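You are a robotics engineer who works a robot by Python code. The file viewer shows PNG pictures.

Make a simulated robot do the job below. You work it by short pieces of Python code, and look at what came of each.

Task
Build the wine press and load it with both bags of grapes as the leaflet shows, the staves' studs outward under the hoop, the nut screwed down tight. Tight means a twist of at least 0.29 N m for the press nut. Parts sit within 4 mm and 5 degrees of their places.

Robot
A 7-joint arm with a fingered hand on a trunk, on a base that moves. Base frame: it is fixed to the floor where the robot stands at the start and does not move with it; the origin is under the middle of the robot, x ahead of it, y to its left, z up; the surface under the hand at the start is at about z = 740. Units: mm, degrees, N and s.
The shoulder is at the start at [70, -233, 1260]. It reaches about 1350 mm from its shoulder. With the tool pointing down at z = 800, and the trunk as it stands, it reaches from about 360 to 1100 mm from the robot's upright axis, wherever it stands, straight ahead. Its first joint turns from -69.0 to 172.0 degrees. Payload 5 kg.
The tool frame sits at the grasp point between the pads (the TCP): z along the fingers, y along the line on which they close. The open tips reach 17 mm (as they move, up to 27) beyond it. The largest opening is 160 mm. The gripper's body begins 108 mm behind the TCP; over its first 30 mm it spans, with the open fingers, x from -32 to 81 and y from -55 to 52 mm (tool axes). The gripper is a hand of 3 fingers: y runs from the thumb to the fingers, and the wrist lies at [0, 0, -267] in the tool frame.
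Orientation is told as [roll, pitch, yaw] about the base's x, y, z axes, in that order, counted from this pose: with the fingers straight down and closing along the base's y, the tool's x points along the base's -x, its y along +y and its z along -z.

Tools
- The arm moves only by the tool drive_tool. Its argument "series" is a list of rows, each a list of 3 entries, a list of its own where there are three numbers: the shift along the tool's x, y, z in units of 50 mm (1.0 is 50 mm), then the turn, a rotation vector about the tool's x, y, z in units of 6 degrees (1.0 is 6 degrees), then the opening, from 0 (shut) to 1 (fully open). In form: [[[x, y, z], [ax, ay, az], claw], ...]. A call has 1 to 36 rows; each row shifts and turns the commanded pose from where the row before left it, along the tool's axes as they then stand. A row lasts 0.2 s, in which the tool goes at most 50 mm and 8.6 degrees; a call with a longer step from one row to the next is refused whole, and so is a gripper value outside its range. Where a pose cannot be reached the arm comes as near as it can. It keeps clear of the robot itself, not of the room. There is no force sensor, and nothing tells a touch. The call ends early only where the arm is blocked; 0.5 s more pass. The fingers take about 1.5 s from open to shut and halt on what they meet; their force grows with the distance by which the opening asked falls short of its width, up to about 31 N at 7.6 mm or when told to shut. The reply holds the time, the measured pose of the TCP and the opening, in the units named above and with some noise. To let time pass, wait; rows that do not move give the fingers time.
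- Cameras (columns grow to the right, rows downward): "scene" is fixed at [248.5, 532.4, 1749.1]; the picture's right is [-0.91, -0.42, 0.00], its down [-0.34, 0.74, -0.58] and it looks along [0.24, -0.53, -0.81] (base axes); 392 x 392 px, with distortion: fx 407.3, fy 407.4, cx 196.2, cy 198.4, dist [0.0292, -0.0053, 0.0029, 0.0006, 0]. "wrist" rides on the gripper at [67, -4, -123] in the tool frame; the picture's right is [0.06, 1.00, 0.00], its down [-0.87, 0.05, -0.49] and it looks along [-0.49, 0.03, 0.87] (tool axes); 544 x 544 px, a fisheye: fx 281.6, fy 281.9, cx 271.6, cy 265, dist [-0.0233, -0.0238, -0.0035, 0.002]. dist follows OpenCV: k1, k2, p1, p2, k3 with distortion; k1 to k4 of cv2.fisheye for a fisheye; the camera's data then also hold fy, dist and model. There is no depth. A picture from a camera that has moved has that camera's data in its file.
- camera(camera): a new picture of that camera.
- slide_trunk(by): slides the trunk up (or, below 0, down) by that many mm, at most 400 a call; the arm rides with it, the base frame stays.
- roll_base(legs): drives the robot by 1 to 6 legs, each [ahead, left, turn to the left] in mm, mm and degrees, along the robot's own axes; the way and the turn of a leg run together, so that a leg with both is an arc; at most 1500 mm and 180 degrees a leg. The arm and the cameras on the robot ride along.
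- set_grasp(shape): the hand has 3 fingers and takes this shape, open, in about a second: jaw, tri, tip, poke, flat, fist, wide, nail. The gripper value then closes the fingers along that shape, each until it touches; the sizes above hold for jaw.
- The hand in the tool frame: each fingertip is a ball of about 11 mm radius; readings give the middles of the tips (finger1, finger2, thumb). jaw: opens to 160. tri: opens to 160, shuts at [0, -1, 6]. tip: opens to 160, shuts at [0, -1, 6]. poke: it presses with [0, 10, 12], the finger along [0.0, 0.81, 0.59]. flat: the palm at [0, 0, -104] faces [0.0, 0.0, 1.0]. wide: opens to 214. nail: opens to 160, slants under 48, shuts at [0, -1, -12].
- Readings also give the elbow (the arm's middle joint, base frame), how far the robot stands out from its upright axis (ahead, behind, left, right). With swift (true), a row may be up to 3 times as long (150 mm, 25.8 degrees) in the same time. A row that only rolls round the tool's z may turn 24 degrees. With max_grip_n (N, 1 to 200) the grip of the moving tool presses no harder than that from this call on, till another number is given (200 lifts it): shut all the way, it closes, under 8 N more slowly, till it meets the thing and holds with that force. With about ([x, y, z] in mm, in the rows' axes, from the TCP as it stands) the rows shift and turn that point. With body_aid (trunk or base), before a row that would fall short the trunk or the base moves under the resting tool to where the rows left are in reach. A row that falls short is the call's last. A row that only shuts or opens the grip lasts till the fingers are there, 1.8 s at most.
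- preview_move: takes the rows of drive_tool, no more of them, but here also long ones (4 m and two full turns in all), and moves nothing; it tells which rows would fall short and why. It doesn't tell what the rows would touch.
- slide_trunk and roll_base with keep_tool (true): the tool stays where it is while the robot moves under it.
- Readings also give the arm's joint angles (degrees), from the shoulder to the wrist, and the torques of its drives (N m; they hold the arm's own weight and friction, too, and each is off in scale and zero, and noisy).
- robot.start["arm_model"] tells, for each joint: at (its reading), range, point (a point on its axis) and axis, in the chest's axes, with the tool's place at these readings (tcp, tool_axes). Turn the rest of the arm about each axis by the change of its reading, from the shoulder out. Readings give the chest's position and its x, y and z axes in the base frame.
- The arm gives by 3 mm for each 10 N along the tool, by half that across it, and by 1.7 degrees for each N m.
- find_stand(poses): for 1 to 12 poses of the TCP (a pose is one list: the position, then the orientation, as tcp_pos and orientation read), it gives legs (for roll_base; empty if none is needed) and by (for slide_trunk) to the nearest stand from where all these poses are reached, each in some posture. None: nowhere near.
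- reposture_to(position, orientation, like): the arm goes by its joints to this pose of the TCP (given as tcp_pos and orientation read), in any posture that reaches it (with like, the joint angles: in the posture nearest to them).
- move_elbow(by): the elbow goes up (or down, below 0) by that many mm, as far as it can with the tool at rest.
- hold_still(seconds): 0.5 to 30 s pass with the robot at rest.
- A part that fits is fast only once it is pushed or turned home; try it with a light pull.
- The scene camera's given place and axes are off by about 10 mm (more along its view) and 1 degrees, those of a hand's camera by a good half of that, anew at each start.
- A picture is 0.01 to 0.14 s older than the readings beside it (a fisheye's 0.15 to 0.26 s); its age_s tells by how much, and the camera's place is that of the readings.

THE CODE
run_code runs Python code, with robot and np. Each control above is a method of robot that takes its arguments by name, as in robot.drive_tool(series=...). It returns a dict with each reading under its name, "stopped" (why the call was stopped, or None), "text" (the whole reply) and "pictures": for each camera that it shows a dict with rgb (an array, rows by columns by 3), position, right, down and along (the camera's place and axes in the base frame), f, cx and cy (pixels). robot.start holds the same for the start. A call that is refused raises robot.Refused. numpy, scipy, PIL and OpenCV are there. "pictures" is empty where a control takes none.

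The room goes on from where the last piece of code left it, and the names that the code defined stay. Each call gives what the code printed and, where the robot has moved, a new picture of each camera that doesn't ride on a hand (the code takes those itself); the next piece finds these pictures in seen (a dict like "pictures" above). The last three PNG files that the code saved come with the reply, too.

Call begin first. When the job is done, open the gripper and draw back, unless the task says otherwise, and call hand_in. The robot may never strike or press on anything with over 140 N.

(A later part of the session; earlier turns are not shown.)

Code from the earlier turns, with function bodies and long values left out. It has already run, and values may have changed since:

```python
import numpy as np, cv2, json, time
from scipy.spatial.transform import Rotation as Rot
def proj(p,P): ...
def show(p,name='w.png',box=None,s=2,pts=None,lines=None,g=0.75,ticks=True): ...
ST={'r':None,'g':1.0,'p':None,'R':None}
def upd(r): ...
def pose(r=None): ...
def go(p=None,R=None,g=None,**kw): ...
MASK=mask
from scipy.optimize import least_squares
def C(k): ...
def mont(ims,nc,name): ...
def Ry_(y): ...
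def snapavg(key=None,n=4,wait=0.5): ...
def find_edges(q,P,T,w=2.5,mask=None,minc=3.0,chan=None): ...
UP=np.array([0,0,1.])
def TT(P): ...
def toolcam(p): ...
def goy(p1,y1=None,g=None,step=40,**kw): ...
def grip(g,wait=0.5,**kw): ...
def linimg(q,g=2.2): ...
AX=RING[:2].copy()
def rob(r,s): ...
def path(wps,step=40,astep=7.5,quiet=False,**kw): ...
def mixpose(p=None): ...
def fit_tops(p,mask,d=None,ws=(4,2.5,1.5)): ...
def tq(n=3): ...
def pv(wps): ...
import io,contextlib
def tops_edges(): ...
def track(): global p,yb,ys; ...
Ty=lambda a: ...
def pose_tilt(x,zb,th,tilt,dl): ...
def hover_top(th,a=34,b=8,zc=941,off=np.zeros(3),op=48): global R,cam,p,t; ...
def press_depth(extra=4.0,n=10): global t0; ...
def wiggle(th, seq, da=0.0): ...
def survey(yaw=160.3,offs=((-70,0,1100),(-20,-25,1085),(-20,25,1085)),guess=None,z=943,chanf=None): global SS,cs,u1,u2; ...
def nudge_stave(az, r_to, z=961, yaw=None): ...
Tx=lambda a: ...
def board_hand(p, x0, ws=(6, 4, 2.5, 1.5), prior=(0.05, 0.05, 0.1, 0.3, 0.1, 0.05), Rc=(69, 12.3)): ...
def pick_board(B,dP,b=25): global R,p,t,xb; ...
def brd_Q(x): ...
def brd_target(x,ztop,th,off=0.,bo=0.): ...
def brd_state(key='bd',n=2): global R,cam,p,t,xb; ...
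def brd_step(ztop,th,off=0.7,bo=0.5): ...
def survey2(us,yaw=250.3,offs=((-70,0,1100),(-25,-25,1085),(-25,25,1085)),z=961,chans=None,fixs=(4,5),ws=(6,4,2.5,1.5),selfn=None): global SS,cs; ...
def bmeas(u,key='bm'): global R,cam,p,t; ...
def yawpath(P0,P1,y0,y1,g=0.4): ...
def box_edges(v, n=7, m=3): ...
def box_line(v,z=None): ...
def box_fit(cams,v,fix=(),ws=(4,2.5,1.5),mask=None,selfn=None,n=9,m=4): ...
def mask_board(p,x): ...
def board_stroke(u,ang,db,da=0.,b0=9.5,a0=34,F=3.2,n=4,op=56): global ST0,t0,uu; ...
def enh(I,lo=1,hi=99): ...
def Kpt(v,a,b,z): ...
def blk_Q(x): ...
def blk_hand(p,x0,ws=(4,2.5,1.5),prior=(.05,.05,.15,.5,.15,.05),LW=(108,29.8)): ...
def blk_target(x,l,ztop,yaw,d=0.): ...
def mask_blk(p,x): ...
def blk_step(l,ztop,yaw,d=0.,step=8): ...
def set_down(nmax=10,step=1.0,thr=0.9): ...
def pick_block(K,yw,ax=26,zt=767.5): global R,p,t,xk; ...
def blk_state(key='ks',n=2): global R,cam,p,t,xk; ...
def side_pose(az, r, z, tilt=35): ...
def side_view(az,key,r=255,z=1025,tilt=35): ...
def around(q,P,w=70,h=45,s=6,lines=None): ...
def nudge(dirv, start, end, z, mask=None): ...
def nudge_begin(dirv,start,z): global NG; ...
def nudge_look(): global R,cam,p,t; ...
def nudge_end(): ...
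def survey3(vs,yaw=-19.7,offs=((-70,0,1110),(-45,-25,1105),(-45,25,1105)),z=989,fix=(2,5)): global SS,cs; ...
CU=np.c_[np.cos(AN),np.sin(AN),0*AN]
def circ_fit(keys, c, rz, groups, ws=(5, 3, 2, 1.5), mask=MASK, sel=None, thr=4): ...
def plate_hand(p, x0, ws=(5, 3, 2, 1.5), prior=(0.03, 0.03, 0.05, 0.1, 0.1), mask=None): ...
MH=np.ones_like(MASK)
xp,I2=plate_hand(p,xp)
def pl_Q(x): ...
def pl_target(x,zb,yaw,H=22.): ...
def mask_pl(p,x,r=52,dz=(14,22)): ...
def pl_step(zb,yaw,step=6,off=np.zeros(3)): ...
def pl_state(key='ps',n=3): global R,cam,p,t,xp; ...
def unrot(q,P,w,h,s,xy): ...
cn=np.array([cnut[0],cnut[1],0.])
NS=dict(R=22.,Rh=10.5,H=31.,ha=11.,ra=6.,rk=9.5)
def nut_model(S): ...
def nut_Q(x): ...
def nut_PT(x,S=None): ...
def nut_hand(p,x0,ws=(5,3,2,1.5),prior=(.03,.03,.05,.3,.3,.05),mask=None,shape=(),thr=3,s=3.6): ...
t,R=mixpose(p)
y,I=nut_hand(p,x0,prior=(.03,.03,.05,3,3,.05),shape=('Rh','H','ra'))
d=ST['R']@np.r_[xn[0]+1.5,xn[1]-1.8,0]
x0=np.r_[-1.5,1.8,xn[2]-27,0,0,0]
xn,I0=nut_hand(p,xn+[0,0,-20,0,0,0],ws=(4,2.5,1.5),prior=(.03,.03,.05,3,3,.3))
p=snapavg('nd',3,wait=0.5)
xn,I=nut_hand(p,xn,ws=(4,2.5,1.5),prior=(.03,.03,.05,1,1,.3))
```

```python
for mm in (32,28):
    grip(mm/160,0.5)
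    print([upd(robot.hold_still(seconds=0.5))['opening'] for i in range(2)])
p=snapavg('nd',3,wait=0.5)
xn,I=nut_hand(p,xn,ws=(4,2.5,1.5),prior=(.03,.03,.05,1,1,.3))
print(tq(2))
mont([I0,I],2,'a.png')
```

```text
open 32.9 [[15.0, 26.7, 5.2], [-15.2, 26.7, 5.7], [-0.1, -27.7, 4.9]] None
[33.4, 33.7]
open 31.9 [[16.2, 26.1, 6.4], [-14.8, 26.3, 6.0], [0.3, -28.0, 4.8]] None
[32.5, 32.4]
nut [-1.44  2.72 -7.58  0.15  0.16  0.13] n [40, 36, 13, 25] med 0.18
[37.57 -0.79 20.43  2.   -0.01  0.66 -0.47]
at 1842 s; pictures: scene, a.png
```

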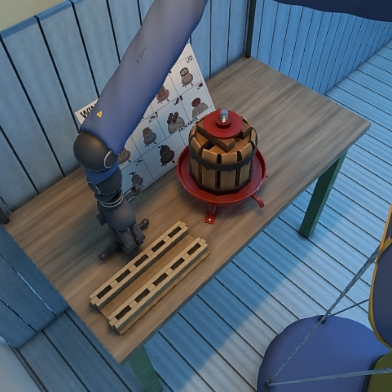

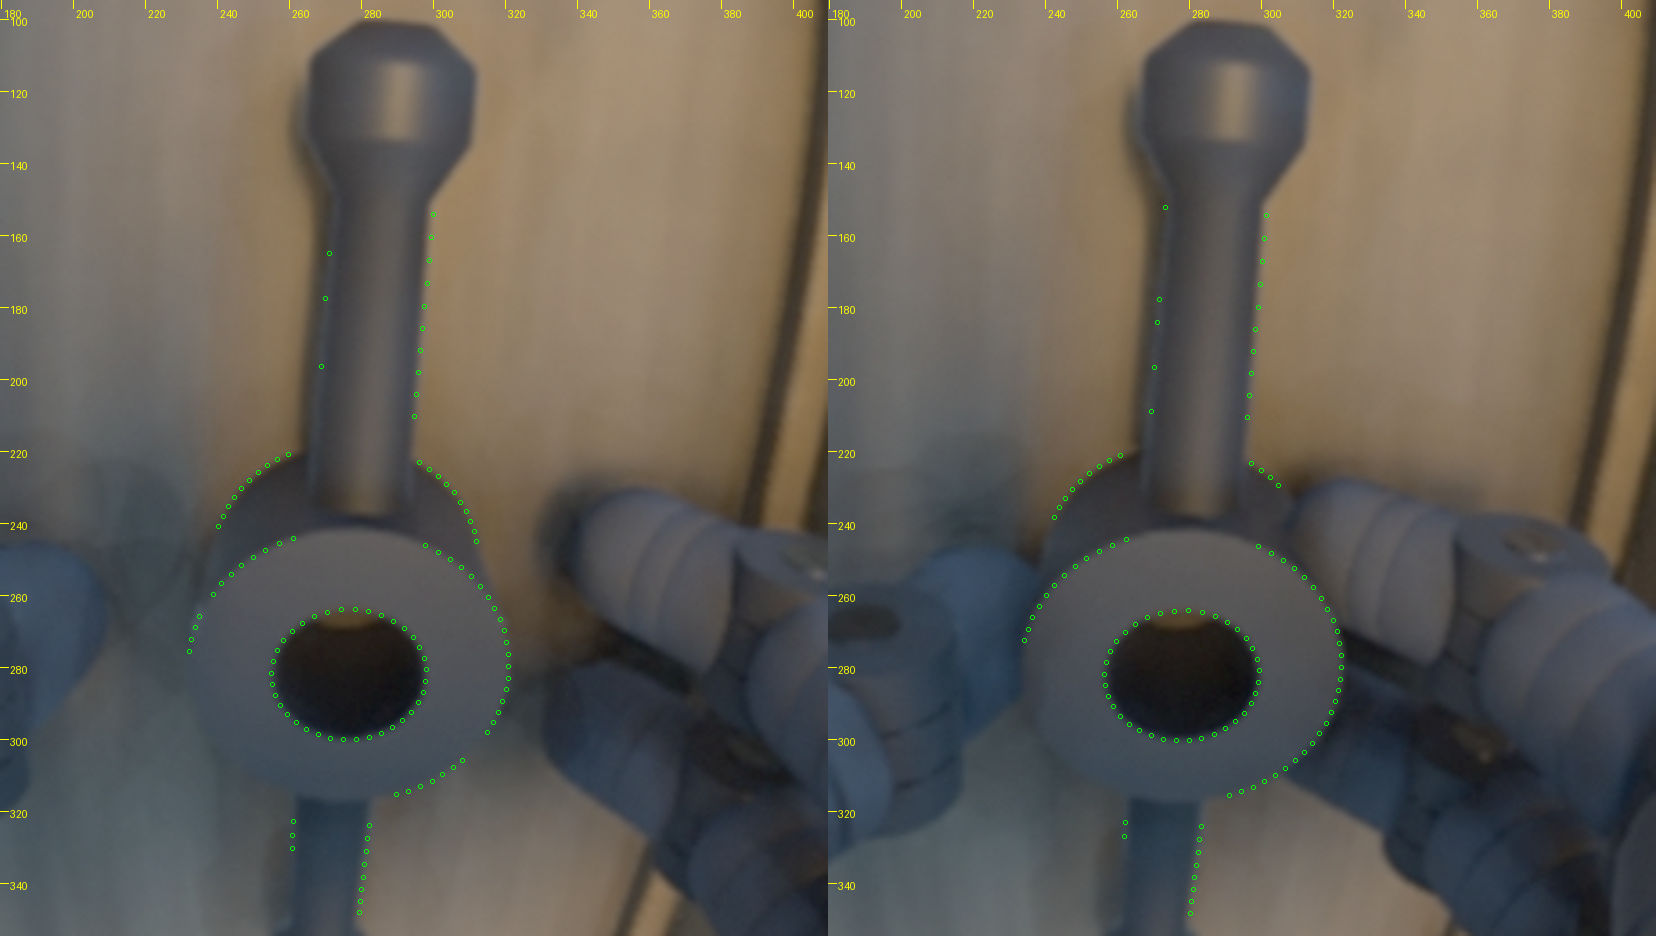

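```python
grip(24/160,0.8)
p=snapavg('ne',3,wait=0.5); xn,I0=nut_hand(p,xn,ws=(3,2,1.5),prior=(.03,.03,.05,1,1,.3))
go(ST['p']+UP*12,step=4)
p=snapavg('nf',3,wait=1.5); xn,I=nut_hand(p,xn,ws=(4,2.5,1.5),prior=(.03,.03,.05,.3,.3,.3))
print(tq(2),ST['r']['opening'])
mont([I0,I],2,'a.png')
```

```text
open 32.4 [[16.2, 26.1, 6.4], [-14.8, 26.3, 6.0], [0.2, -26.9, 4.1]] None
nut [-1.47  2.82 -7.74  0.23  0.06  0.25] n [39, 36, 14, 21] med 0.18
at [691.5 107.5 778.4] err [ 2.26 -2.87 -1.6 ] aerr [ 0.15 -0.16  0.2 ] open 32.4 q [91.1, 7.3, -126.0, 88.0, -54.0, 1.8, 10.1]
nut [-1.4   2.92 -7.65  0.14  0.03  0.15] n [45, 36, 13, 31] med 0.17
[39.45 -0.17 22.17  1.39 -0.14  0.53 -0.48] 32.4
at 1847 s; pictures: scene, a.png
```

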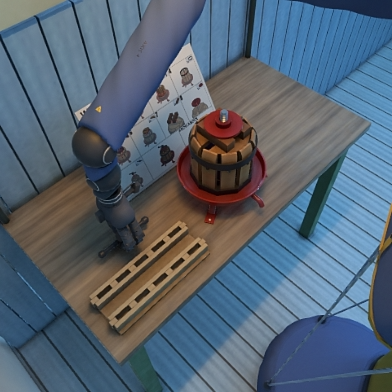

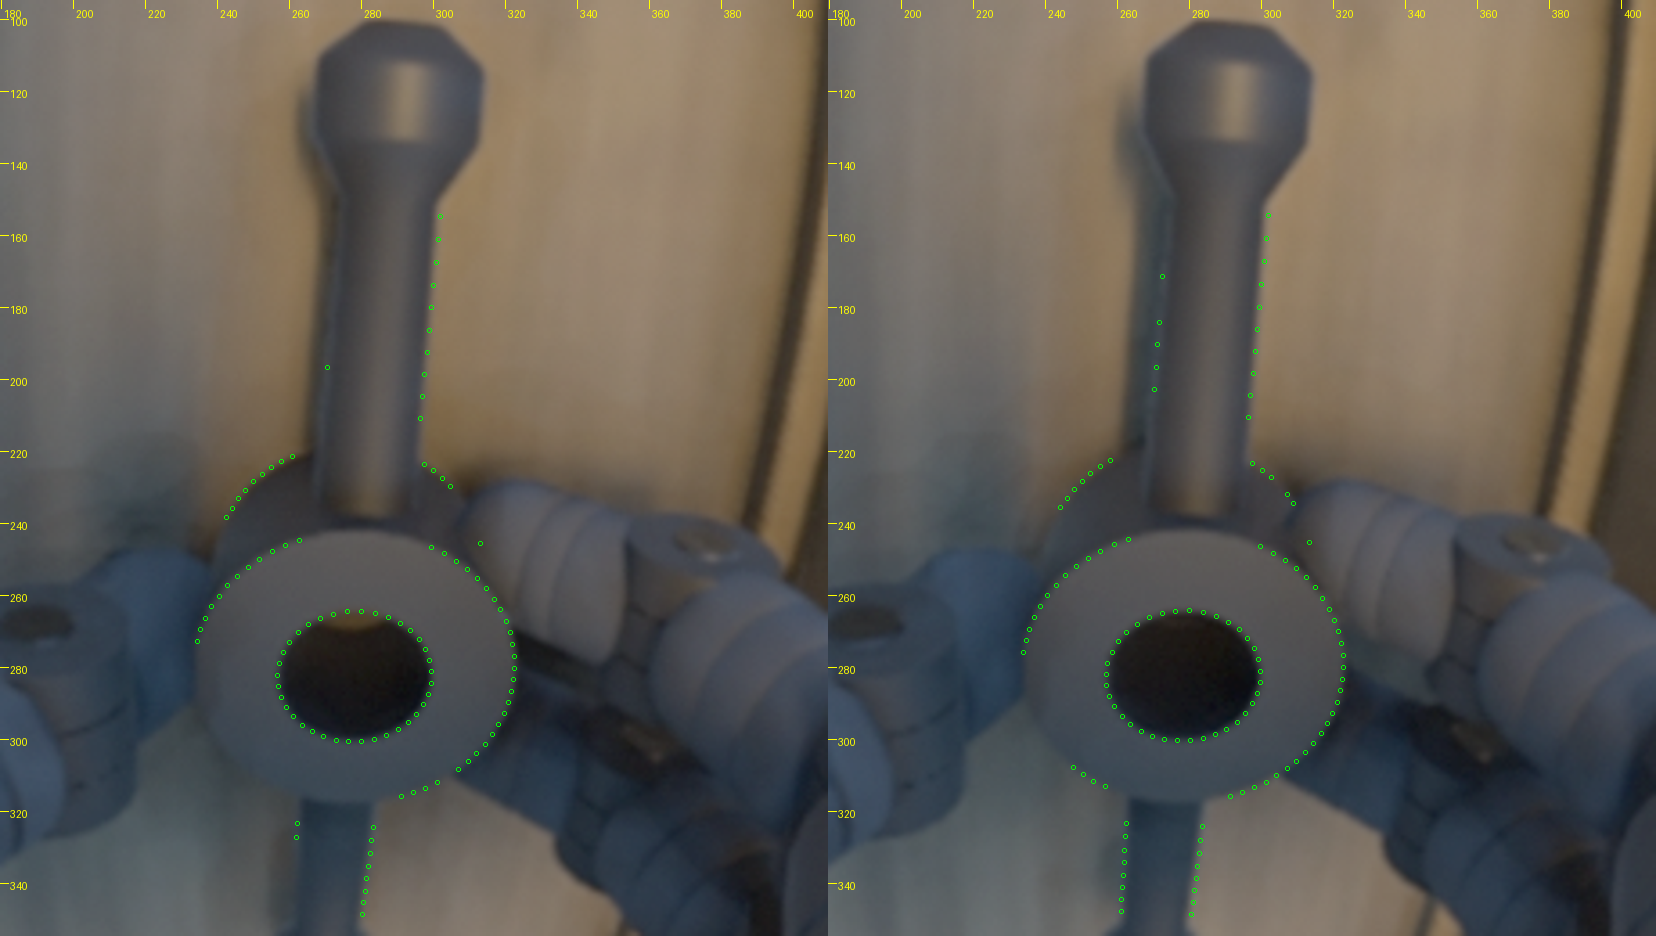

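```python
A=np.array([AX[0],AX[1],1115.]); P1=ST['p'].copy(); P1[2]=1115
print(pv([(P1,ST['R'],ST['g'])]+yawpath(P1,A,70.3,70.3,ST['g'])+yawpath(A,A,70.3,235,ST['g'])+yawpath(A,A-UP*60,235,-80,ST['g'])))
go(ST['p']+UP*60,step=12,quiet=True); go(P1,step=22)
p=snapavg('ng',2); xn,I0=nut_hand(p,xn,ws=(3,2,1.5),prior=(.03,.03,.05,.3,.3,.3))
go(A,step=20)
p=snapavg('nh',4,wait=1); xn,I=nut_hand(p,xn,ws=(3,2,1.5),prior=(.03,.03,.05,.3,.3,.3))
def mask_nut(p,x):
    M=MASK.copy(); q=toolcam(p); Q=nut_Q(x); B_=np.zeros_like(M)
    uv=proj(q,np.concatenate([x[:3]+(CU*23+[0,0,h_])@Q.T for h_ in (0,33)])); cv2.fillConvexPoly(B_,cv2.convexHull(uv.astype(np.int32)),1)
    uv=proj(q,x[:3]+np.array([[a,b,c] for a in (-87,0,87) for b in (-10,10) for c in (2,20)])@Q.T); cv2.fillConvexPoly(B_,cv2.convexHull(uv.astype(np.int32)),1)
    M[cv2.dilate(B_,np.ones((7,7),np.uint8))>0]=0; M[MH==0]=0; return M
Mn=mask_nut(p,xn)
t,R,cam=fit_tops(p,Mn)
J=show(cam,None,box=(0,0,544,544),s=1.72,pts=tops_edges()[0])
pm=dict(cam); pm['rgb']=(cam['rgb']*(0.4+0.6*(Mn>0))[...,None]).astype(np.uint8)
mont([J,show(pm,None,box=(0,0,544,544),s=1.72)],2,'a.png'); print(TT(t),ST['r']['opening'])
```

```text
every row is in reach
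at [ 690.2  109.9 1114.2] err [ 0.96 -0.47 -0.8 ] aerr [ 0.12 -0.26  0.2 ] open 32.3 q [113.7, 13.0, -113.0, 99.8, -68.9, 19.3, 14.8]
nut [-1.43  2.92 -7.58  0.14  0.02  0.21] n [50, 35, 18, 36] med 0.16
at [ 531.9 -193.9 1113.2] err [-0.22 -3.22 -1.8 ] aerr [ 0.25 -0.19  0.2 ] open 32.3 q [122.2, 47.6, -119.1, 130.7, -72.9, 12.8, 8.6]
nut [-1.25  2.89 -7.72  0.12 -0.1   0.31] n [44, 33, 17, 29] med 0.17
tops d [ 1.02  0.91 -1.91] 48 0.17
[   1.81   -2.91 1110.55] 32.3
at 1858 s; pictures: scene, a.png
```

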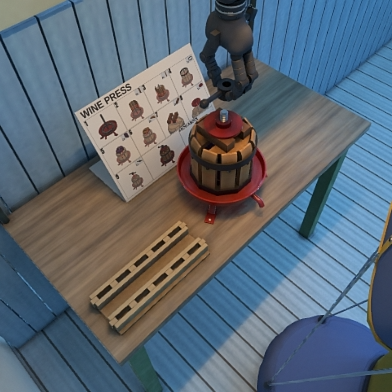

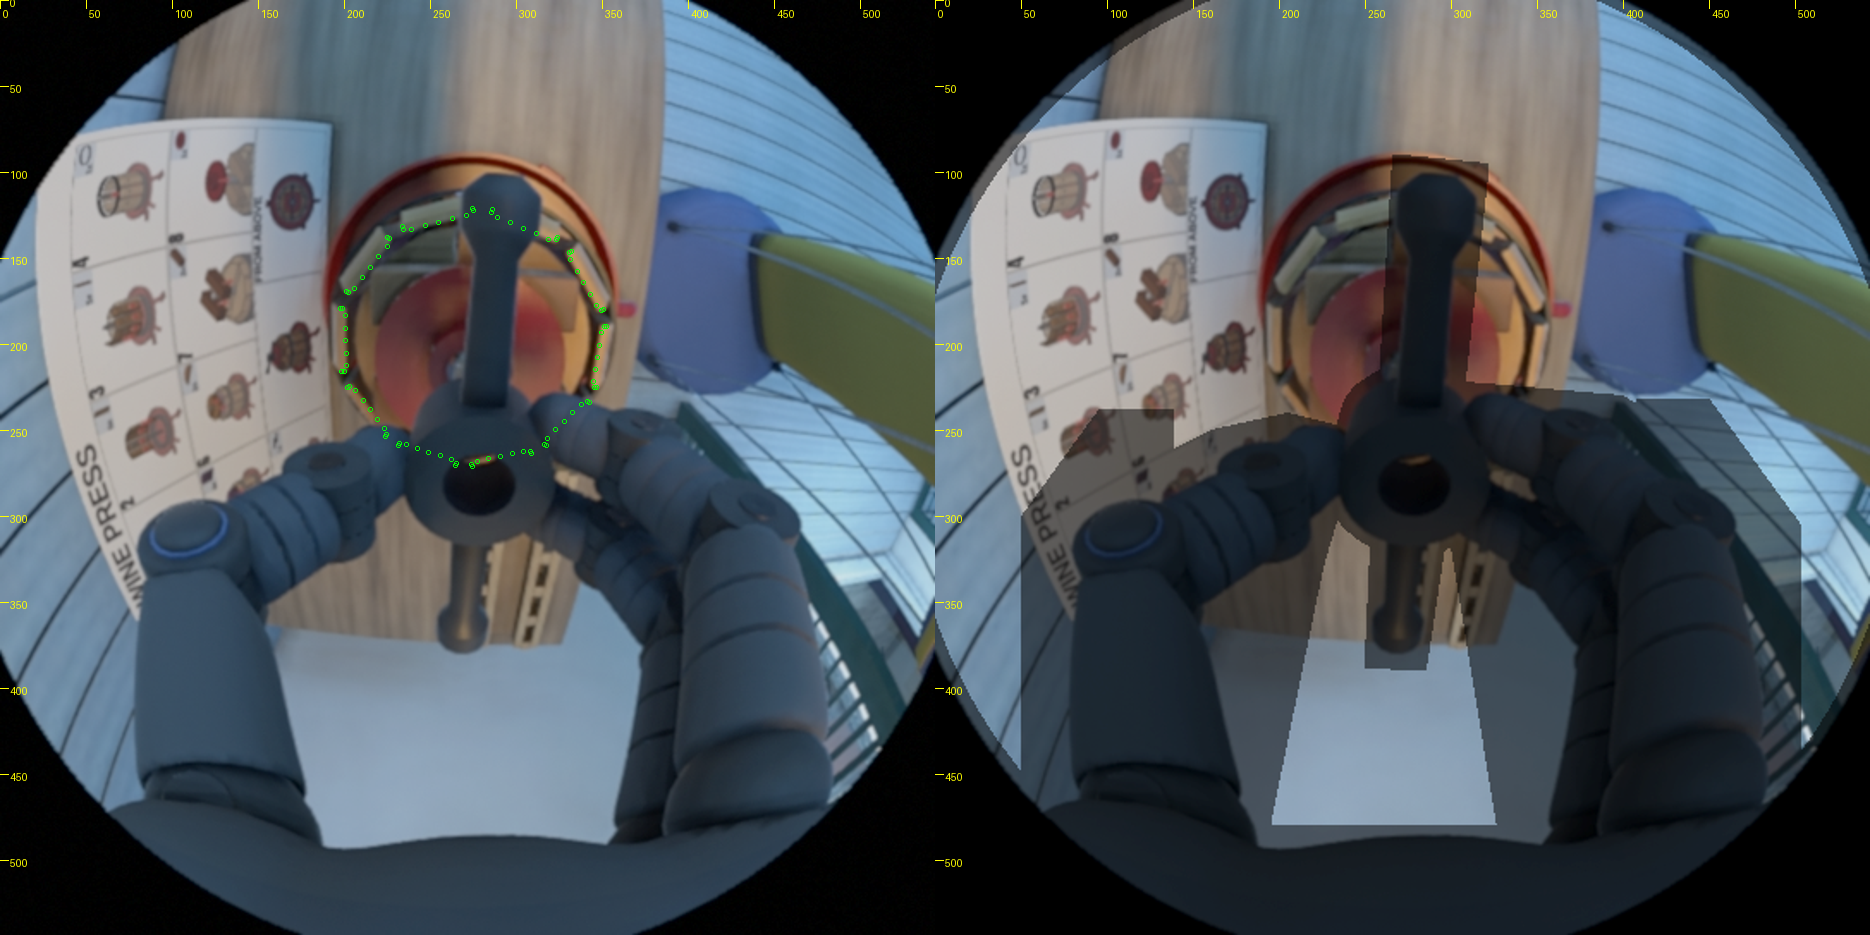

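```python
def nut_state(key='ns',n=3,wait=0.5,fit=True,pr=True):
    global p,t,R,cam,xn,I2
    p=snapavg(key,n,wait)
    with contextlib.redirect_stdout(io.StringIO()):
        if fit: xn,I2=nut_hand(p,xn,ws=(3,2,1.5),prior=(.03,.03,.05,.5,.5,.3))
        t,R,cam=fit_tops(p,mask_nut(p,xn))
    b=t+R@(xn[:3]+nut_Q(xn)@[0,0,33]); ax=(R@nut_Q(xn))[:,2]
    pm,Rm=pose()
    if pr: print('yaw',round(ST['yaw'],1),'bottom',(b-[AX[0],AX[1],0]).round(2),'tilt',(ax[:2]*57.3).round(2),'xn',xn.round(2),'t-cmd',(t-ST['p']).round(1),'rd-cmd',(pm-ST['p']).round(1),'op',ST['r']['opening'],'tq',ST['r']['joint torques'])
    return b
import io,contextlib
go(ST['p']-UP*32+np.array([0,0,0]),step=10)
SW=[]
for yw in (115,160,200,238,200,160,115,70,25,-20,-55,-80):
    goy(ST['p'],yw,quiet=True); b=nut_state('sw%d'%len(SW)); SW.append((yw,b,t.copy(),R.copy(),ST['p'].copy(),pose(),ST['r']['joint angles'],tq(1)))
for s in SW: print(s[0],s[6],s[7])
```

```text
at [ 534.  -193.2 1080.7] err [ 1.88 -2.52 -2.3 ] aerr [ 0.15 -0.16  0.2 ] open 32.3 q [120.0, 47.1, -120.7, 130.5, -71.1, 9.7, 8.8]
yaw 115 bottom [  -2.09   -2.37 1054.85] tilt [0.18 0.23] xn [-1.19  2.97 -7.79  0.12 -0.22  0.65] t-cmd [ 1.  -2.3 -2.9] rd-cmd [ 1.6 -2.3 -0.5] op 32.3 tq [27.44, -8.97, 21.74, -0.16, -0.2, 0.45, -0.45]
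yaw 160 bottom [  -1.79   -4.61 1054.17] tilt [0.13 0.36] xn [-1.25  2.95 -7.69  0.16 -0.07  0.35] t-cmd [ 0.3 -2.5 -3.5] rd-cmd [ 0.4 -2.  -2.9] op 32.3 tq [27.4, -9.8, 22.18, -0.37, -0.25, 0.45, -0.45]
yaw 200 bottom [  -0.14   -5.33 1054.57] tilt [-0.06  0.25] xn [-1.35  2.93 -7.53  0.21 -0.06  0.59] t-cmd [ 0.2 -2.2 -3. ] rd-cmd [ 0.3 -0.5 -0.4] op 32.3 tq [27.59, -9.22, 21.33, -0.41, -0.18, 0.43, -0.48]
yaw 238 bottom [   2.34   -5.44 1054.65] tilt [0.03 0.21] xn [-1.44  2.95 -7.41  0.38 -0.02  0.47] t-cmd [ 0.6 -2.8 -2.8] rd-cmd [ 0.6 -1.   0.2] op 32.3 tq [27.04, -9.86, 21.32, -0.62, -0.23, 0.45, -0.48]
yaw 200 bottom [  -0.36   -6.03 1054.31] tilt [0.16 0.16] xn [-1.26  2.94 -7.66  0.21  0.12  0.63] t-cmd [-0.3 -2.9 -3.4] rd-cmd [ 2.5 -1.7 -1.2] op 32.3 tq [27.55, -9.29, 21.53, -0.44, -0.32, 0.53, -0.5]
yaw 160 bottom [  -1.82   -4.93 1054.07] tilt [0.11 0.26] xn [-1.18  2.94 -7.71  0.25 -0.23  0.39] t-cmd [ 0.3 -2.7 -3.6] rd-cmd [ 2.  -1.8 -0.4] op 32.3 tq [27.88, -9.49, 21.69, -0.35, -0.29, 0.5, -0.53]
yaw 115 bottom [  -2.9    -1.51 1054.62] tilt [0.3  0.09] xn [-1.16  2.96 -7.8   0.18 -0.2   0.55] t-cmd [ 0.1 -1.4 -3.2] rd-cmd [ 1.1 -1.8 -0.2] op 32.3 tq [27.78, -9.33, 21.93, -0.36, -0.22, 0.55, -0.48]
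yaw 70 bottom [  -0.35   -0.07 1053.89] tilt [0.63 0.29] xn [-1.21  2.98 -7.65  0.25 -0.36  0.44] t-cmd [ 1.7 -2.4 -3.8] rd-cmd [ 0.3 -1.7 -0.9] op 32.3 tq [27.59, -9.34, 21.98, -0.16, -0.19, 0.5, -0.54]
yaw 25 bottom [   2.      0.44 1053.49] tilt [0.5 0. ] xn [-1.45  2.98 -7.29  0.3  -0.27  0.51] t-cmd [ 1.7 -2.9 -3.8] rd-cmd [ 0.5 -1.3 -1.7] op 32.3 tq [27.9, -8.95, 21.97, -0.1, -0.14, 0.51, -0.53]
yaw -20 bottom [   4.2   -0.6 1054.5] tilt [ 0.35 -0.15] xn [-1.2   2.91 -7.7  -0.05 -0.12  0.49] t-cmd [ 1.9 -2.9 -3.2] rd-cmd [ 1.4 -1.2 -1.1] op 32.3 tq [27.58, -8.98, 21.99, -0.41, -0.13, 0.49, -0.51]
yaw -55 bottom [   5.4    -2.9  1054.42] tilt [ 0.16 -0.02] xn [-1.31  2.92 -7.51  0.13 -0.08  0.48] t-cmd [ 2.2 -3.5 -3.1] rd-cmd [ 2.2 -1.1 -0.9] op 32.3 tq [27.64, -8.48, 22.44, -0.27, -0.12, 0.47, -0.53]
yaw -80 bottom [   4.71   -3.9  1054.06] tilt [-0.05  0.15] xn [-1.34  2.94 -7.5   0.2  -0.05  0.42] t-cmd [ 1.6 -3.1 -3.4] rd-cmd [ 0.3 -1.2 -1.1] op 32.3 tq [27.71, -9.39, 22.22, -0.34, -0.14, 0.5, -0.52]
115 [120.7, 46.6, -121.7, 130.5, -70.5, 9.9, -35.5] [27.77 -9.19 21.7  -0.35 -0.1   0.53 -0.51]
160 [121.8, 46.1, -123.4, 130.5, -69.2, 10.1, -80.4] [27.94 -9.24 21.68 -0.23 -0.2   0.51 -0.47]
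200 [122.6, 45.8, -124.3, 130.5, -68.4, 10.3, -120.6] [27.49 -9.39 21.58 -0.37 -0.2   0.43 -0.46]
238 [123.6, 45.4, -125.5, 130.7, -67.5, 10.2, -158.4] [27.68 -9.67 21.22 -0.76 -0.18  0.44 -0.45]
200 [122.5, 45.7, -124.3, 130.5, -68.7, 10.2, -120.8] [27.53 -9.51 21.38 -0.27 -0.13  0.45 -0.47]
160 [122.0, 46.1, -123.2, 130.6, -69.4, 10.1, -80.4] [27.59 -9.86 21.75 -0.55 -0.19  0.46 -0.46]
115 [120.7, 46.5, -121.5, 130.6, -70.8, 9.9, -35.6] [27.98 -9.33 21.87 -0.13 -0.2   0.48 -0.53]
70 [119.7, 47.1, -120.3, 130.5, -71.5, 9.6, 9.0] [27.51 -8.85 22.12 -0.22 -0.22  0.51 -0.48]
25 [118.5, 47.5, -119.0, 130.4, -72.4, 9.3, 53.9] [27.72 -8.71 22.31 -0.1  -0.09  0.53 -0.48]
-20 [117.5, 47.8, -117.4, 130.5, -73.7, 9.0, 98.9] [27.56 -8.37 22.33 -0.01 -0.16  0.52 -0.5 ]
-55 [117.1, 48.1, -116.7, 130.3, -74.1, 9.2, 133.6] [27.78 -8.66 22.59 -0.15 -0.13  0.49 -0.48]
-80 [119.2, 47.3, -119.6, 130.4, -71.9, 9.7, 158.9] [27.7  -8.77 22.07 -0.12 -0.13  0.49 -0.49]
at 1890 s; pictures: scene
```

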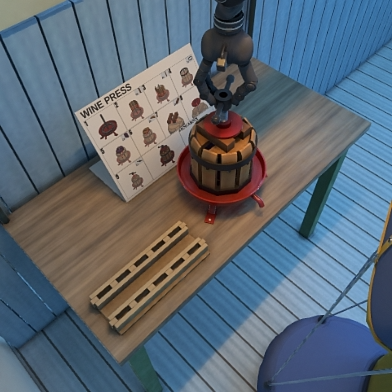

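```python
Am=[];bm=[]
for s in SW:
    Rr=Ry_(s[0]); Am.append(np.c_[np.eye(2),Rr[:2,:2]]); bm.append(s[1][:2]-s[4][:2])
sol=np.linalg.lstsq(np.concatenate(Am),np.concatenate(bm),rcond=None)[0]; print(sol,(np.concatenate(Am)@sol-np.concatenate(bm)).reshape(-1,2).round(1).tolist())
NC=sol[:2].copy(); NE=np.r_[sol[2:],0]; NZ=np.mean([s[4][2]-s[1][2] for s in SW]); print(NZ)
def ncmd(yaw,zb):
    return np.r_[AX[:2]-NC,zb+NZ]-Ry_(yaw)@NE
def nroll(y1,zb1,deg=8,g=None,**kw):
    y0=ST['yaw']; z0=ST['p'][2]-NZ; n=max(1,int(np.ceil(abs(y1-y0)/deg))); g=ST['g'] if g is None else g
    w=[(ncmd(y0+(y1-y0)*k/n,z0+(zb1-z0)*k/n),Ry_(y0+(y1-y0)*k/n),g) for k in range(1,n+1)]
    r=path(w,astep=8.3,quiet=True,**kw); ST['yaw']=y1; return r
nroll(235,1054); b=nut_state()
go(ncmd(235,1046),step=3,quiet=True); b=nut_state()
print(tq(4))
```

```text
[ 1.2  -2.62 -2.14  2.8 ] [[-0.2, 0.5], [0.0, 0.1], [0.3, -0.7], [0.1, -0.5], [0.5, 0.0], [0.0, 0.4], [0.7, -0.4], [-0.4, 0.4], [-0.0, 0.4], [-0.0, -0.1], [-0.7, 0.1], [-0.4, -0.3]]
28.700484493976813
yaw 235 bottom [   0.06    0.2  1054.27] tilt [-0.13  0.35] xn [-1.27  2.99 -7.49  0.39  0.11  0.64] t-cmd [ 0.7 -3.2 -2.9] rd-cmd [ 1.5 -1.7 -0.6] op 32.3 tq [27.65, -9.38, 21.08, -0.56, -0.13, 0.46, -0.46]
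yaw 235 bottom [   0.93   -0.17 1046.96] tilt [-0.14  0.41] xn [-1.26  3.   -7.49  0.4   0.18  0.61] t-cmd [ 1.6 -3.6 -2.2] rd-cmd [ 2.2 -1.9 -0.1] op 32.3 tq [27.37, -9.48, 21.0, -0.29, -0.2, 0.48, -0.5]
[27.82 -9.4  21.26 -0.34 -0.2   0.47 -0.48]
at 1904 s; pictures: scene
```

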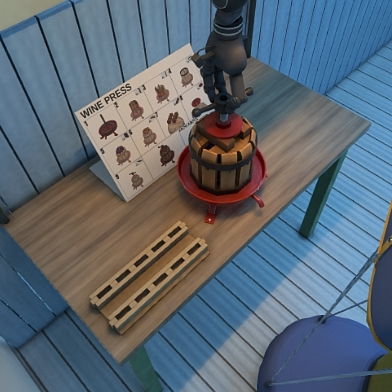

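```python
T0=tq(4)
NC+=np.array([0.5,0])
for zb in (1043.5,1041.5,1039.5,1037.5,1035.5,1033.5):
    go(ncmd(235,zb),step=2,quiet=True); b=nut_state(); dt=tq(2)-T0; print(zb,dt.round(2))
    if dt[0]<-1.6 or dt[2]<-1.5: break
mont([show(cam,None,box=(110,60,450,400),s=2.75,pts=tops_edges()[0]),I2],2,'a.png')
```

```text
yaw 235 bottom [   0.23    0.58 1043.55] tilt [-0.33  0.29] xn [-1.35  2.98 -7.34  0.47 -0.06  0.57] t-cmd [ 1.5 -2.8 -3. ] rd-cmd [ 2.1 -0.4 -0.2] op 32.3 tq [27.67, -9.48, 20.98, -0.5, -0.2, 0.5, -0.51]
1043.5 [ 0.02  0.19  0.02  0.01 -0.02 -0.02 -0.  ]
yaw 235 bottom [   0.16   -0.14 1041.77] tilt [-0.32  0.28] xn [-1.34  3.   -7.36  0.48 -0.05  0.55] t-cmd [ 1.4 -3.5 -2.8] rd-cmd [ 1.7 -1.9 -1.6] op 32.3 tq [27.98, -9.5, 20.9, -0.2, -0.2, 0.47, -0.53]
1041.5 [ 0.   -0.01 -0.04  0.1  -0.   -0.01  0.02]
yaw 235 bottom [   1.     -0.3  1039.28] tilt [-0.39  0.33] xn [-1.38  3.01 -7.25  0.54 -0.06  0.56] t-cmd [ 2.3 -3.6 -3.2] rd-cmd [ 3.3 -1.4 -1.8] op 32.3 tq [27.79, -9.39, 20.99, -0.35, -0.18, 0.47, -0.51]
1039.5 [ 0.06  0.04 -0.11  0.02 -0.02 -0.01  0.02]
yaw 235 bottom [   0.47    0.04 1037.68] tilt [-0.44  0.27] xn [-1.37  3.02 -7.29  0.56 -0.09  0.58] t-cmd [ 1.8 -3.2 -2.8] rd-cmd [ 2.1 -1.  -1.4] op 32.3 tq [27.74, -8.94, 21.21, -0.36, -0.17, 0.47, -0.5]
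1037.5 [ 0.23  0.02 -0.05  0.18 -0.01  0.   -0.01]
yaw 235 bottom [  -0.13    0.38 1035.92] tilt [-0.37  0.13] xn [-1.33  2.93 -7.35  0.44 -0.2   0.59] t-cmd [ 1.2 -2.9 -2.6] rd-cmd [ 2.  -2.4 -1.8] op 32.3 tq [27.93, -9.08, 21.07, -0.23, -0.08, 0.46, -0.49]
1035.5 [ 0.2   0.07 -0.05  0.24  0.08 -0.04  0.02]
yaw 235 bottom [  -0.33   -0.3  1034.87] tilt [-1.32 -1.16] xn [-0.97  2.86 -7.66  0.38 -1.66  0.64] t-cmd [ 1.4 -3.2 -2. ] rd-cmd [ 0.7 -1.5  0.1] op 32.5 tq [27.07, -9.67, 20.52, -0.92, 0.78, 0.14, -0.49]
1033.5 [-0.61 -0.29 -0.3  -0.34  1.04 -0.34  0.  ]
at 1918 s; pictures: scene, a.png
```

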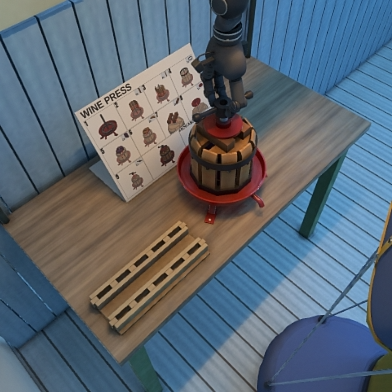

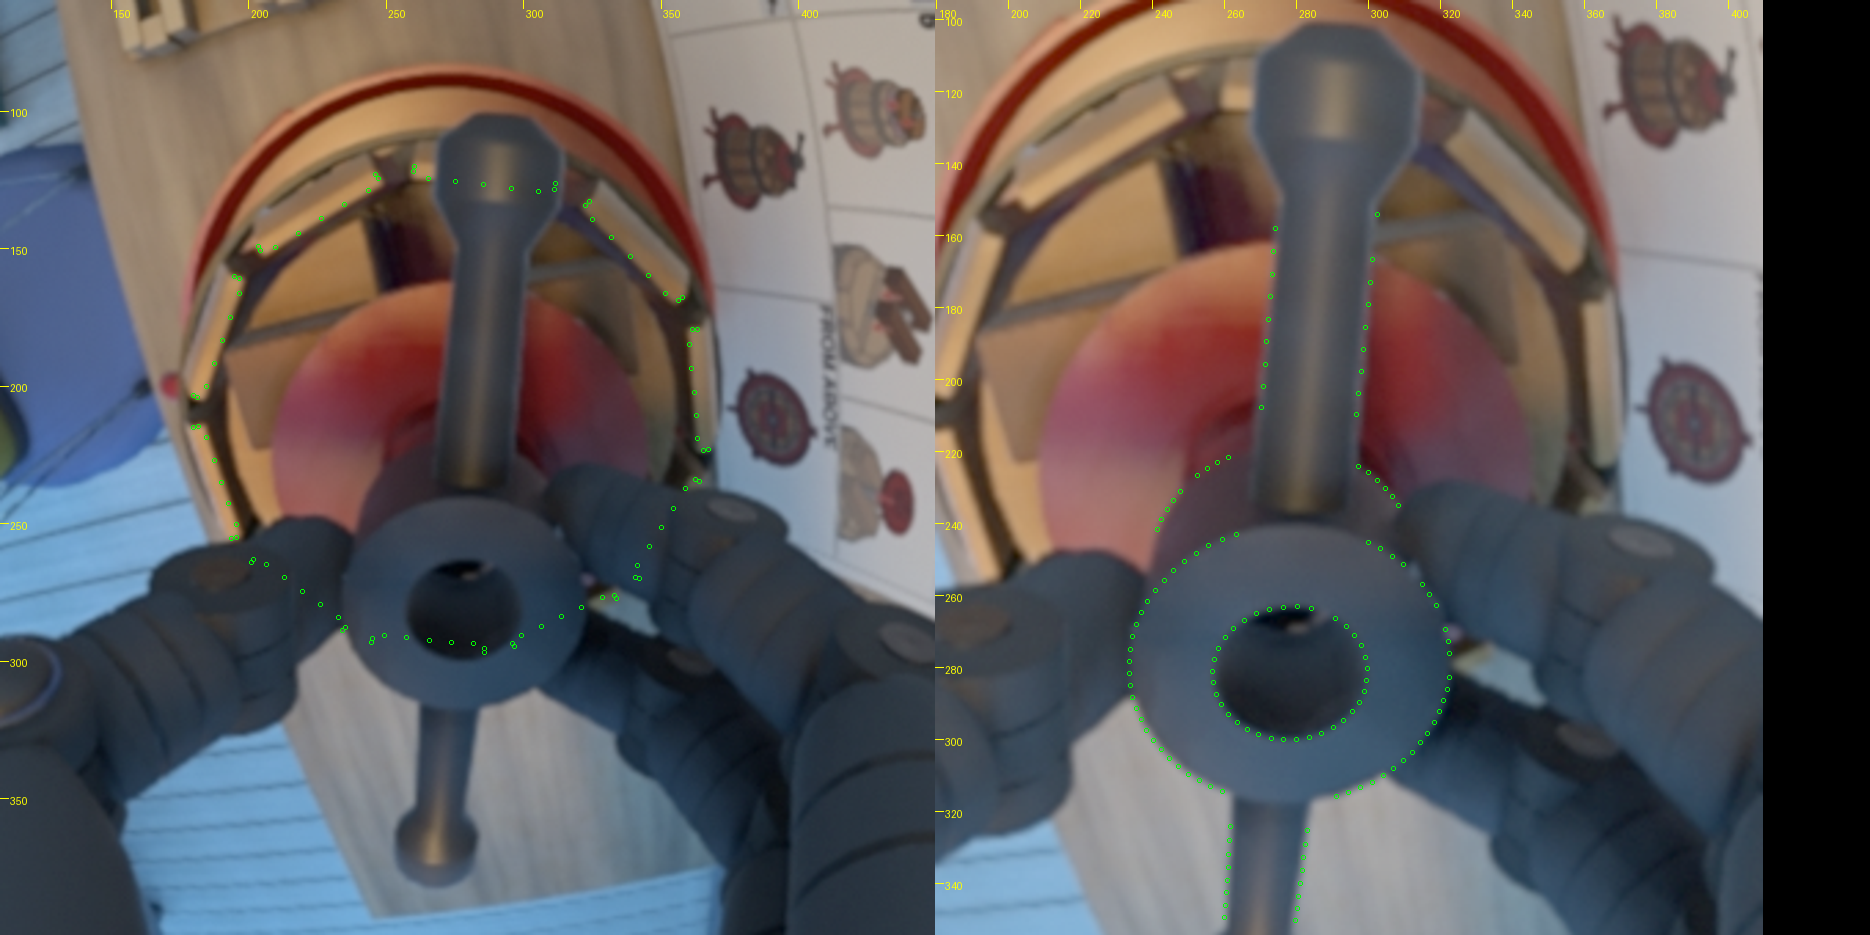

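```python
AMD=robot.start['arm_model']; print(AMD)
```

```text
{'at': [117.49, -3.5, -95.16, 88.73, -83.7, 27.37, 92.51], 'range': [[-66.0, 170.0], [-23.0, 147.0], [-147.0, 147.0], [2.0, 144.0], [-84.0, 84.0], [-115.0, 115.0], [-172.0, 172.0]], 'point': [[64.2, -144.4, 0.9], [64.2, -232.4, 1.0], [213.0, -222.0, 79.3], [559.8, -160.5, 257.9], [596.3, 263.1, 233.9], [640.3, 264.9, 150.6], [640.8, 264.9, 95.6]], 'axis': [[0.0, -1.0, 0.0007], [0.4656, -0.0006, -0.885], [0.8833, 0.0613, 0.4647], [-0.4686, 0.0903, 0.8788], [0.8834, 0.0393, 0.467], [-0.0438, 0.999, -0.0012], [0.0083, -0.0008, -1.0]], 'slides': [False, False, False, False, False, False, False], 'tcp': [642.5, 264.7, -116.2], 'tool_axes': [[-1.0, -0.0001, -0.0083], [-0.0001, 1.0, -0.0008], [0.0083, -0.0008, -1.0]]}
at 1918 s; pictures: none, as the robot has not moved
```

```python
def jac(r=None,Pref=None):
    r=r or ST['r']; q=np.array(r['joint angles']); pts=np.array(AMD['point'],float); axs=np.array(AMD['axis'],float); tcp=np.array(AMD['tcp'],float)
    for i in range(7):
        Q=Rot.from_rotvec(axs[i]*(q[i]-AMD['at'][i]),degrees=True).as_matrix(); o=pts[i].copy()
        pts[i+1:]=o+(pts[i+1:]-o)@Q.T; axs[i+1:]=axs[i+1:]@Q.T; tcp=o+Q@(tcp-o)
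    Cc=np.array(r['chest axes']).T; c=np.array(r['chest position'])
    pts=c+pts@Cc.T; axs=axs@Cc.T; tcp=c+Cc@tcp
    Pr=tcp if Pref is None else tcp+Pref
    return np.c_[np.cross(axs,(Pr-pts)/1000),axs],tcp
print([k for k in ST['r'].keys()])
J,tc=jac(); print(tc,pose()[0]); print(J.round(3))
SIG=np.array([.3,.3,.25,.2,.05,.04,.025])
def wrench(dt,Pref=np.array([0,0,-25.]),mp=0.06):
    J,_=jac(None,Pref)
    A_=np.r_[-J/SIG[:,None],np.diag([0,0,0,1/mp,1/mp,0])]; b_=np.r_[dt/SIG,np.zeros(6)]
    return np.linalg.lstsq(A_,b_,rcond=None)[0]
dt=tq(6)-T0; print(dt.round(2),wrench(dt).round(2),wrench(dt,mp=1).round(2))
b=nut_state()
```

```text
['stopped', 'text', 't', 'tcp_pos', 'orientation', 'opening', 'shape', 'fingertips', 'joint angles', 'joint torques', 'elbow', 'trunk travel left (down, up)', 'robot x, y, heading', 'stands out', 'chest position', 'chest axes', 'pictures']
[ 526.62 -186.25 1064.47] [ 530.1 -186.2 1062.4]
[[ 0.32 -0.01  0.51 -0.01 -1.   -0.  ]
 [-0.   -0.26 -0.    0.53 -0.   -0.85]
 [ 0.23  0.39  0.36  0.6  -0.7   0.38]
 [-0.56  0.09 -0.09 -0.07  0.43  0.9 ]
 [ 0.06  0.35 -0.    0.97 -0.17  0.15]
 [-0.26  0.04 -0.    0.17  0.99 -0.  ]
 [ 0.   -0.    0.    0.   -0.   -1.  ]]
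[-0.6   0.06 -0.47 -0.27  1.02 -0.36  0.  ] [-1.59 -2.24  3.46 -0.04  0.02  0.  ] [-0.77 -0.59  3.09 -0.7   0.29 -0.  ]
yaw 235 bottom [  -0.44   -0.37 1034.76] tilt [-1.47 -1.23] xn [-1.01  2.87 -7.55  0.47 -1.8   0.64] t-cmd [ 1.4 -3.2 -2. ] rd-cmd [ 0.7 -1.5  0.2] op 32.5 tq [27.22, -9.3, 20.69, -0.61, 0.95, 0.08, -0.48]
at 1922 s; pictures: scene
```

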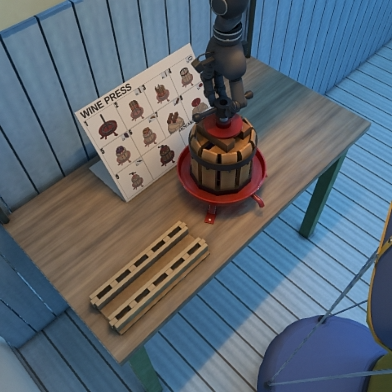

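```python
NC+=np.array([0.9,1.25])
go(ncmd(235,1033.5),step=1,quiet=True); dt=tq(5)-T0; print(dt.round(2),wrench(dt).round(2)); b=nut_state()
```

```text
[-0.25  0.15 -0.2   0.    0.45 -0.2   0.  ] [-0.73 -0.96  1.6  -0.02  0.03  0.  ]
yaw 235 bottom [  -0.75   -1.01 1034.51] tilt [-0.98 -0.78] xn [-1.17  2.87 -7.4   0.41 -1.27  0.65] t-cmd [ 1.8 -2.7 -2.1] rd-cmd [ 2.5 -0.9  0.2] op 32.5 tq [27.44, -9.52, 21.25, -0.24, 0.36, 0.26, -0.49]
at 1925 s; pictures: scene
```

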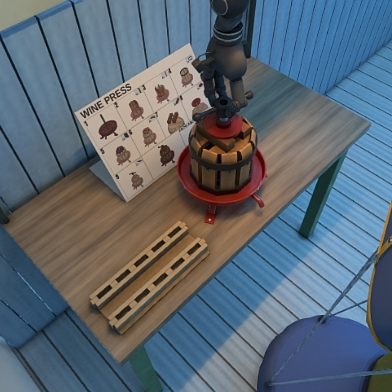

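```python
NC+=np.array([0.7,1.0])
go(ncmd(235,1033.5),step=1,quiet=True); dt=tq(5)-T0; print(dt.round(2),wrench(dt).round(2)); b=nut_state()
go(ncmd(235,1032.5),step=1,quiet=True); dt=tq(5)-T0; print(dt.round(2),wrench(dt).round(2)); b=nut_state()
show(cam,None,box=(235,235,325,325),s=9,g=0.5).save('a.png')
```

```text
[ 0.08  0.12  0.04  0.3  -0.02 -0.01  0.01] [ 0.15  0.03 -0.1   0.    0.03  0.  ]
yaw 235 bottom [  -1.58   -2.04 1033.88] tilt [-0.5  -0.03] xn [-1.25  2.88 -7.4   0.45 -0.43  0.69] t-cmd [ 1.5 -3.1 -2.7] rd-cmd [ 1.1 -1.4 -2. ] op 32.2 tq [27.75, -9.41, 21.06, 0.13, -0.2, 0.47, -0.46]
[ 0.21  0.13 -0.12  0.39  0.01 -0.02 -0.  ] [ 0.16 -0.01  0.01  0.    0.04 -0.  ]
yaw 235 bottom [  -1.22   -1.45 1033.23] tilt [-0.43 -0.05] xn [-1.28  2.86 -7.34  0.36 -0.41  0.69] t-cmd [ 1.8 -2.5 -2.3] rd-cmd [ 0.9 -0.5  0.8] op 32.2 tq [27.77, -9.01, 21.11, 0.01, -0.13, 0.47, -0.52]
at 1933 s; pictures: scene, a.png
```

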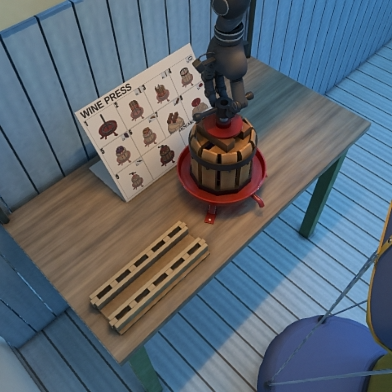

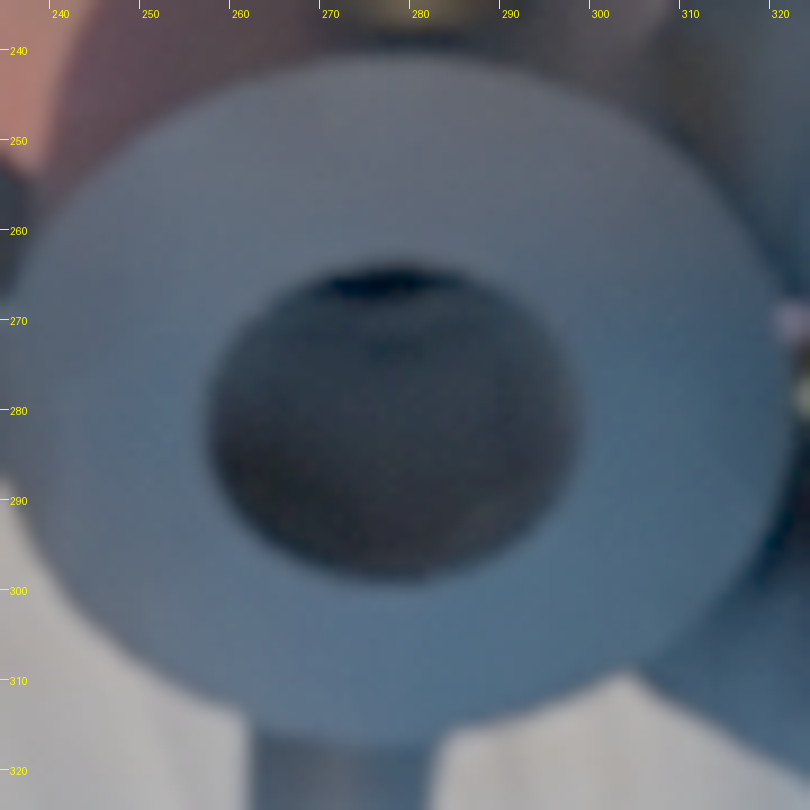

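```python
T0=(T0+tq(4))/2
NC+=np.array([0.2,0.3])
zb=1032.5
for i in range(8):
    zb-=1; go(ncmd(235,zb),step=1,quiet=True); dt=tq(4)-T0; w=wrench(dt); print(zb,dt.round(2),w.round(2)); b=nut_state()
    if np.linalg.norm(w[:2])>0.5: NC-=np.clip(w[:2]*0.5,-0.8,0.8)
    if w[2]>3 or np.linalg.norm(w[:2])>2.5: break
print(NC)
show(cam,None,box=(235,235,325,325),s=9,g=0.5).save('a.png')
```

```text
1031.5 [ 0.06  0.08  0.01  0.2  -0.04 -0.01  0.01] [ 0.1   0.08 -0.09  0.    0.02  0.01]
yaw 235 bottom [  -2.01   -2.11 1031.81] tilt [-0.38 -0.04] xn [-1.26  2.85 -7.38  0.32 -0.36  0.71] t-cmd [ 1.2 -2.8 -2.8] rd-cmd [ 0.1 -1.7 -0.5] op 32.2 tq [27.83, -9.06, 21.13, 0.01, -0.2, 0.48, -0.48]
1030.5 [ 0.78  0.49  0.61  0.31 -0.4   0.1   0.01] [ 0.68  0.93 -2.35  0.    0.03  0.01]
yaw 235 bottom [  -1.91   -1.98 1029.27] tilt [-0.21  0.02] xn [-1.31  2.89 -7.12  0.27 -0.23  0.66] t-cmd [ 1.2 -2.7 -4. ] rd-cmd [ 0.2 -1.9 -2.3] op 32.2 tq [28.53, -8.88, 21.6, 0.24, -0.67, 0.63, -0.5]
1029.5 [ 0.96  0.37  0.46 -0.96 -0.53 -0.43 -0.  ] [-1.2   1.57 -1.54  0.01 -0.   -0.  ]
yaw 235 bottom [  -1.79   -1.8  1029.47] tilt [-0.06  0.2 ] xn [-1.26  2.75 -7.35  0.22  0.01  0.68] t-cmd [ 1.  -3.2 -3.1] rd-cmd [ 0.1 -2.4 -1.4] op 32.2 tq [28.62, -8.94, 21.64, -0.95, -0.73, 0.04, -0.5]
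1028.5 [-0.18 -0.65  0.93 -0.23  1.58 -0.22 -0.  ] [-1.41 -3.83  1.91 -0.02  0.01 -0.  ]
yaw 235 bottom [  -1.8    -1.87 1029.41] tilt [-0.14  0.15] xn [-1.46  2.89 -7.39  0.3  -0.01  0.62] t-cmd [ 1.6 -3.8 -2.2] rd-cmd [ 1.  -3.7  0.3] op 32.2 tq [27.69, -9.89, 22.19, -0.27, 1.44, 0.24, -0.51]
[ 4.46 -0.52]
at 1947 s; pictures: scene, a.png
```

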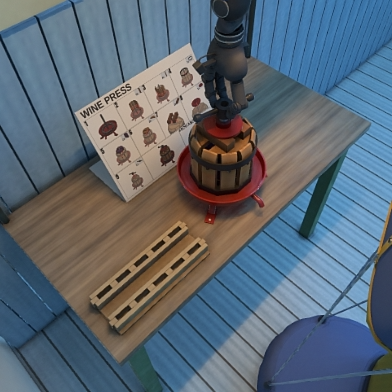

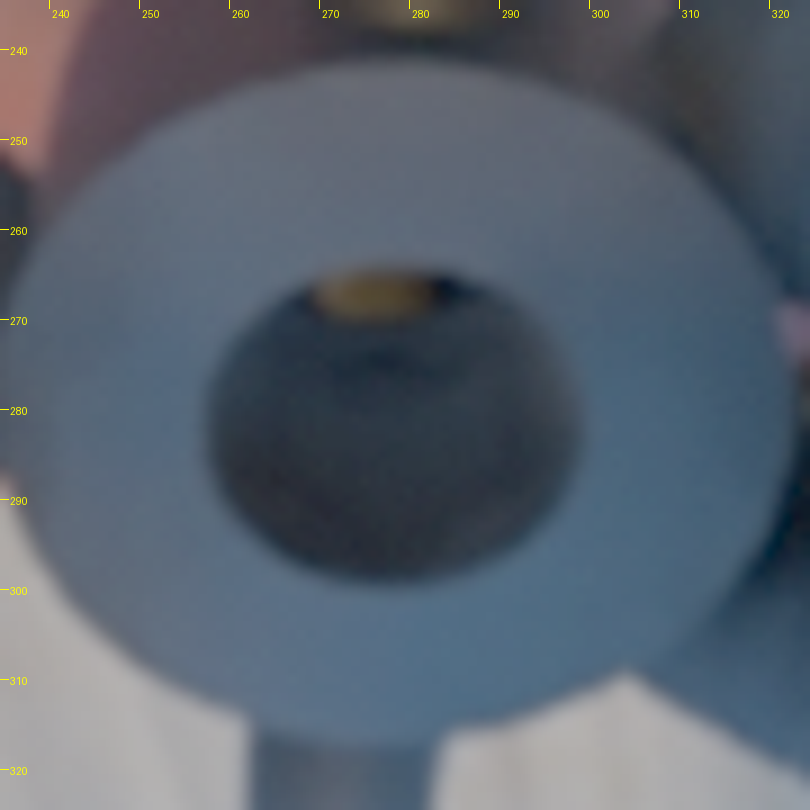

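```python
go(ncmd(235,1029),step=1,quiet=True); dt=tq(4)-T0; w=wrench(dt); print(dt.round(2),w.round(2))
# free-air torque baseline against yaw
TB=np.array([s[7] for s in SW]); YB=np.array([s[0] for s in SW]); CB=np.polyfit(YB,TB,1); print(CB.round(4))
def Tb(yaw): return T0+CB[0]*(yaw-235)
def force(n=3):
    dt=tq(n)-Tb(ST['yaw']); w=wrench(dt); return w,dt
zb=1029
for yw in (220,190):
    zb-=(ST['yaw']-yw)/360*5; nroll(yw,zb,deg=5); w,dt=force(); print(yw,round(zb,1),w.round(2),dt.round(2)); b=nut_state()
```

```text
[-0.96  0.14 -0.9   1.45  0.63  0.41 -0.  ] [ 1.32 -1.73  2.3  -0.03  0.05 -0.01]
[[-0.   -0.   -0.   -0.   -0.   -0.    0.  ]
 [27.7  -8.78 22.21 -0.13 -0.14  0.51 -0.49]]
220 1028.8 [-0.37  2.92 -1.4   0.    0.01  0.04] [ 0.78  0.85 -0.45 -0.55 -1.08 -0.28  0.04]
yaw 220 bottom [  -2.32   -1.45 1029.34] tilt [-0.03  0.09] xn [-1.33  2.72 -7.22  0.05 -0.1   0.57] t-cmd [ 1.6 -2.6 -2.4] rd-cmd [ 1.3 -2.8 -0.1] op 32.2 tq [28.44, -8.32, 20.74, -0.74, -1.27, 0.21, -0.42]
190 1028.4 [1.03 7.06 1.09 0.01 0.03 0.05] [-0.58  1.71 -3.65  0.11 -2.74 -0.1   0.05]
yaw 190 bottom [  -2.96   -0.49 1028.8 ] tilt [-0.12  0.15] xn [-1.32  2.56 -7.2   0.23 -0.39  0.53] t-cmd [ 0.8 -1.5 -2.5] rd-cmd [ 2.3  0.2 -0.5] op 32.2 tq [26.97, -7.54, 17.56, 0.15, -2.83, 0.4, -0.43]
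at 1956 s; pictures: scene
```

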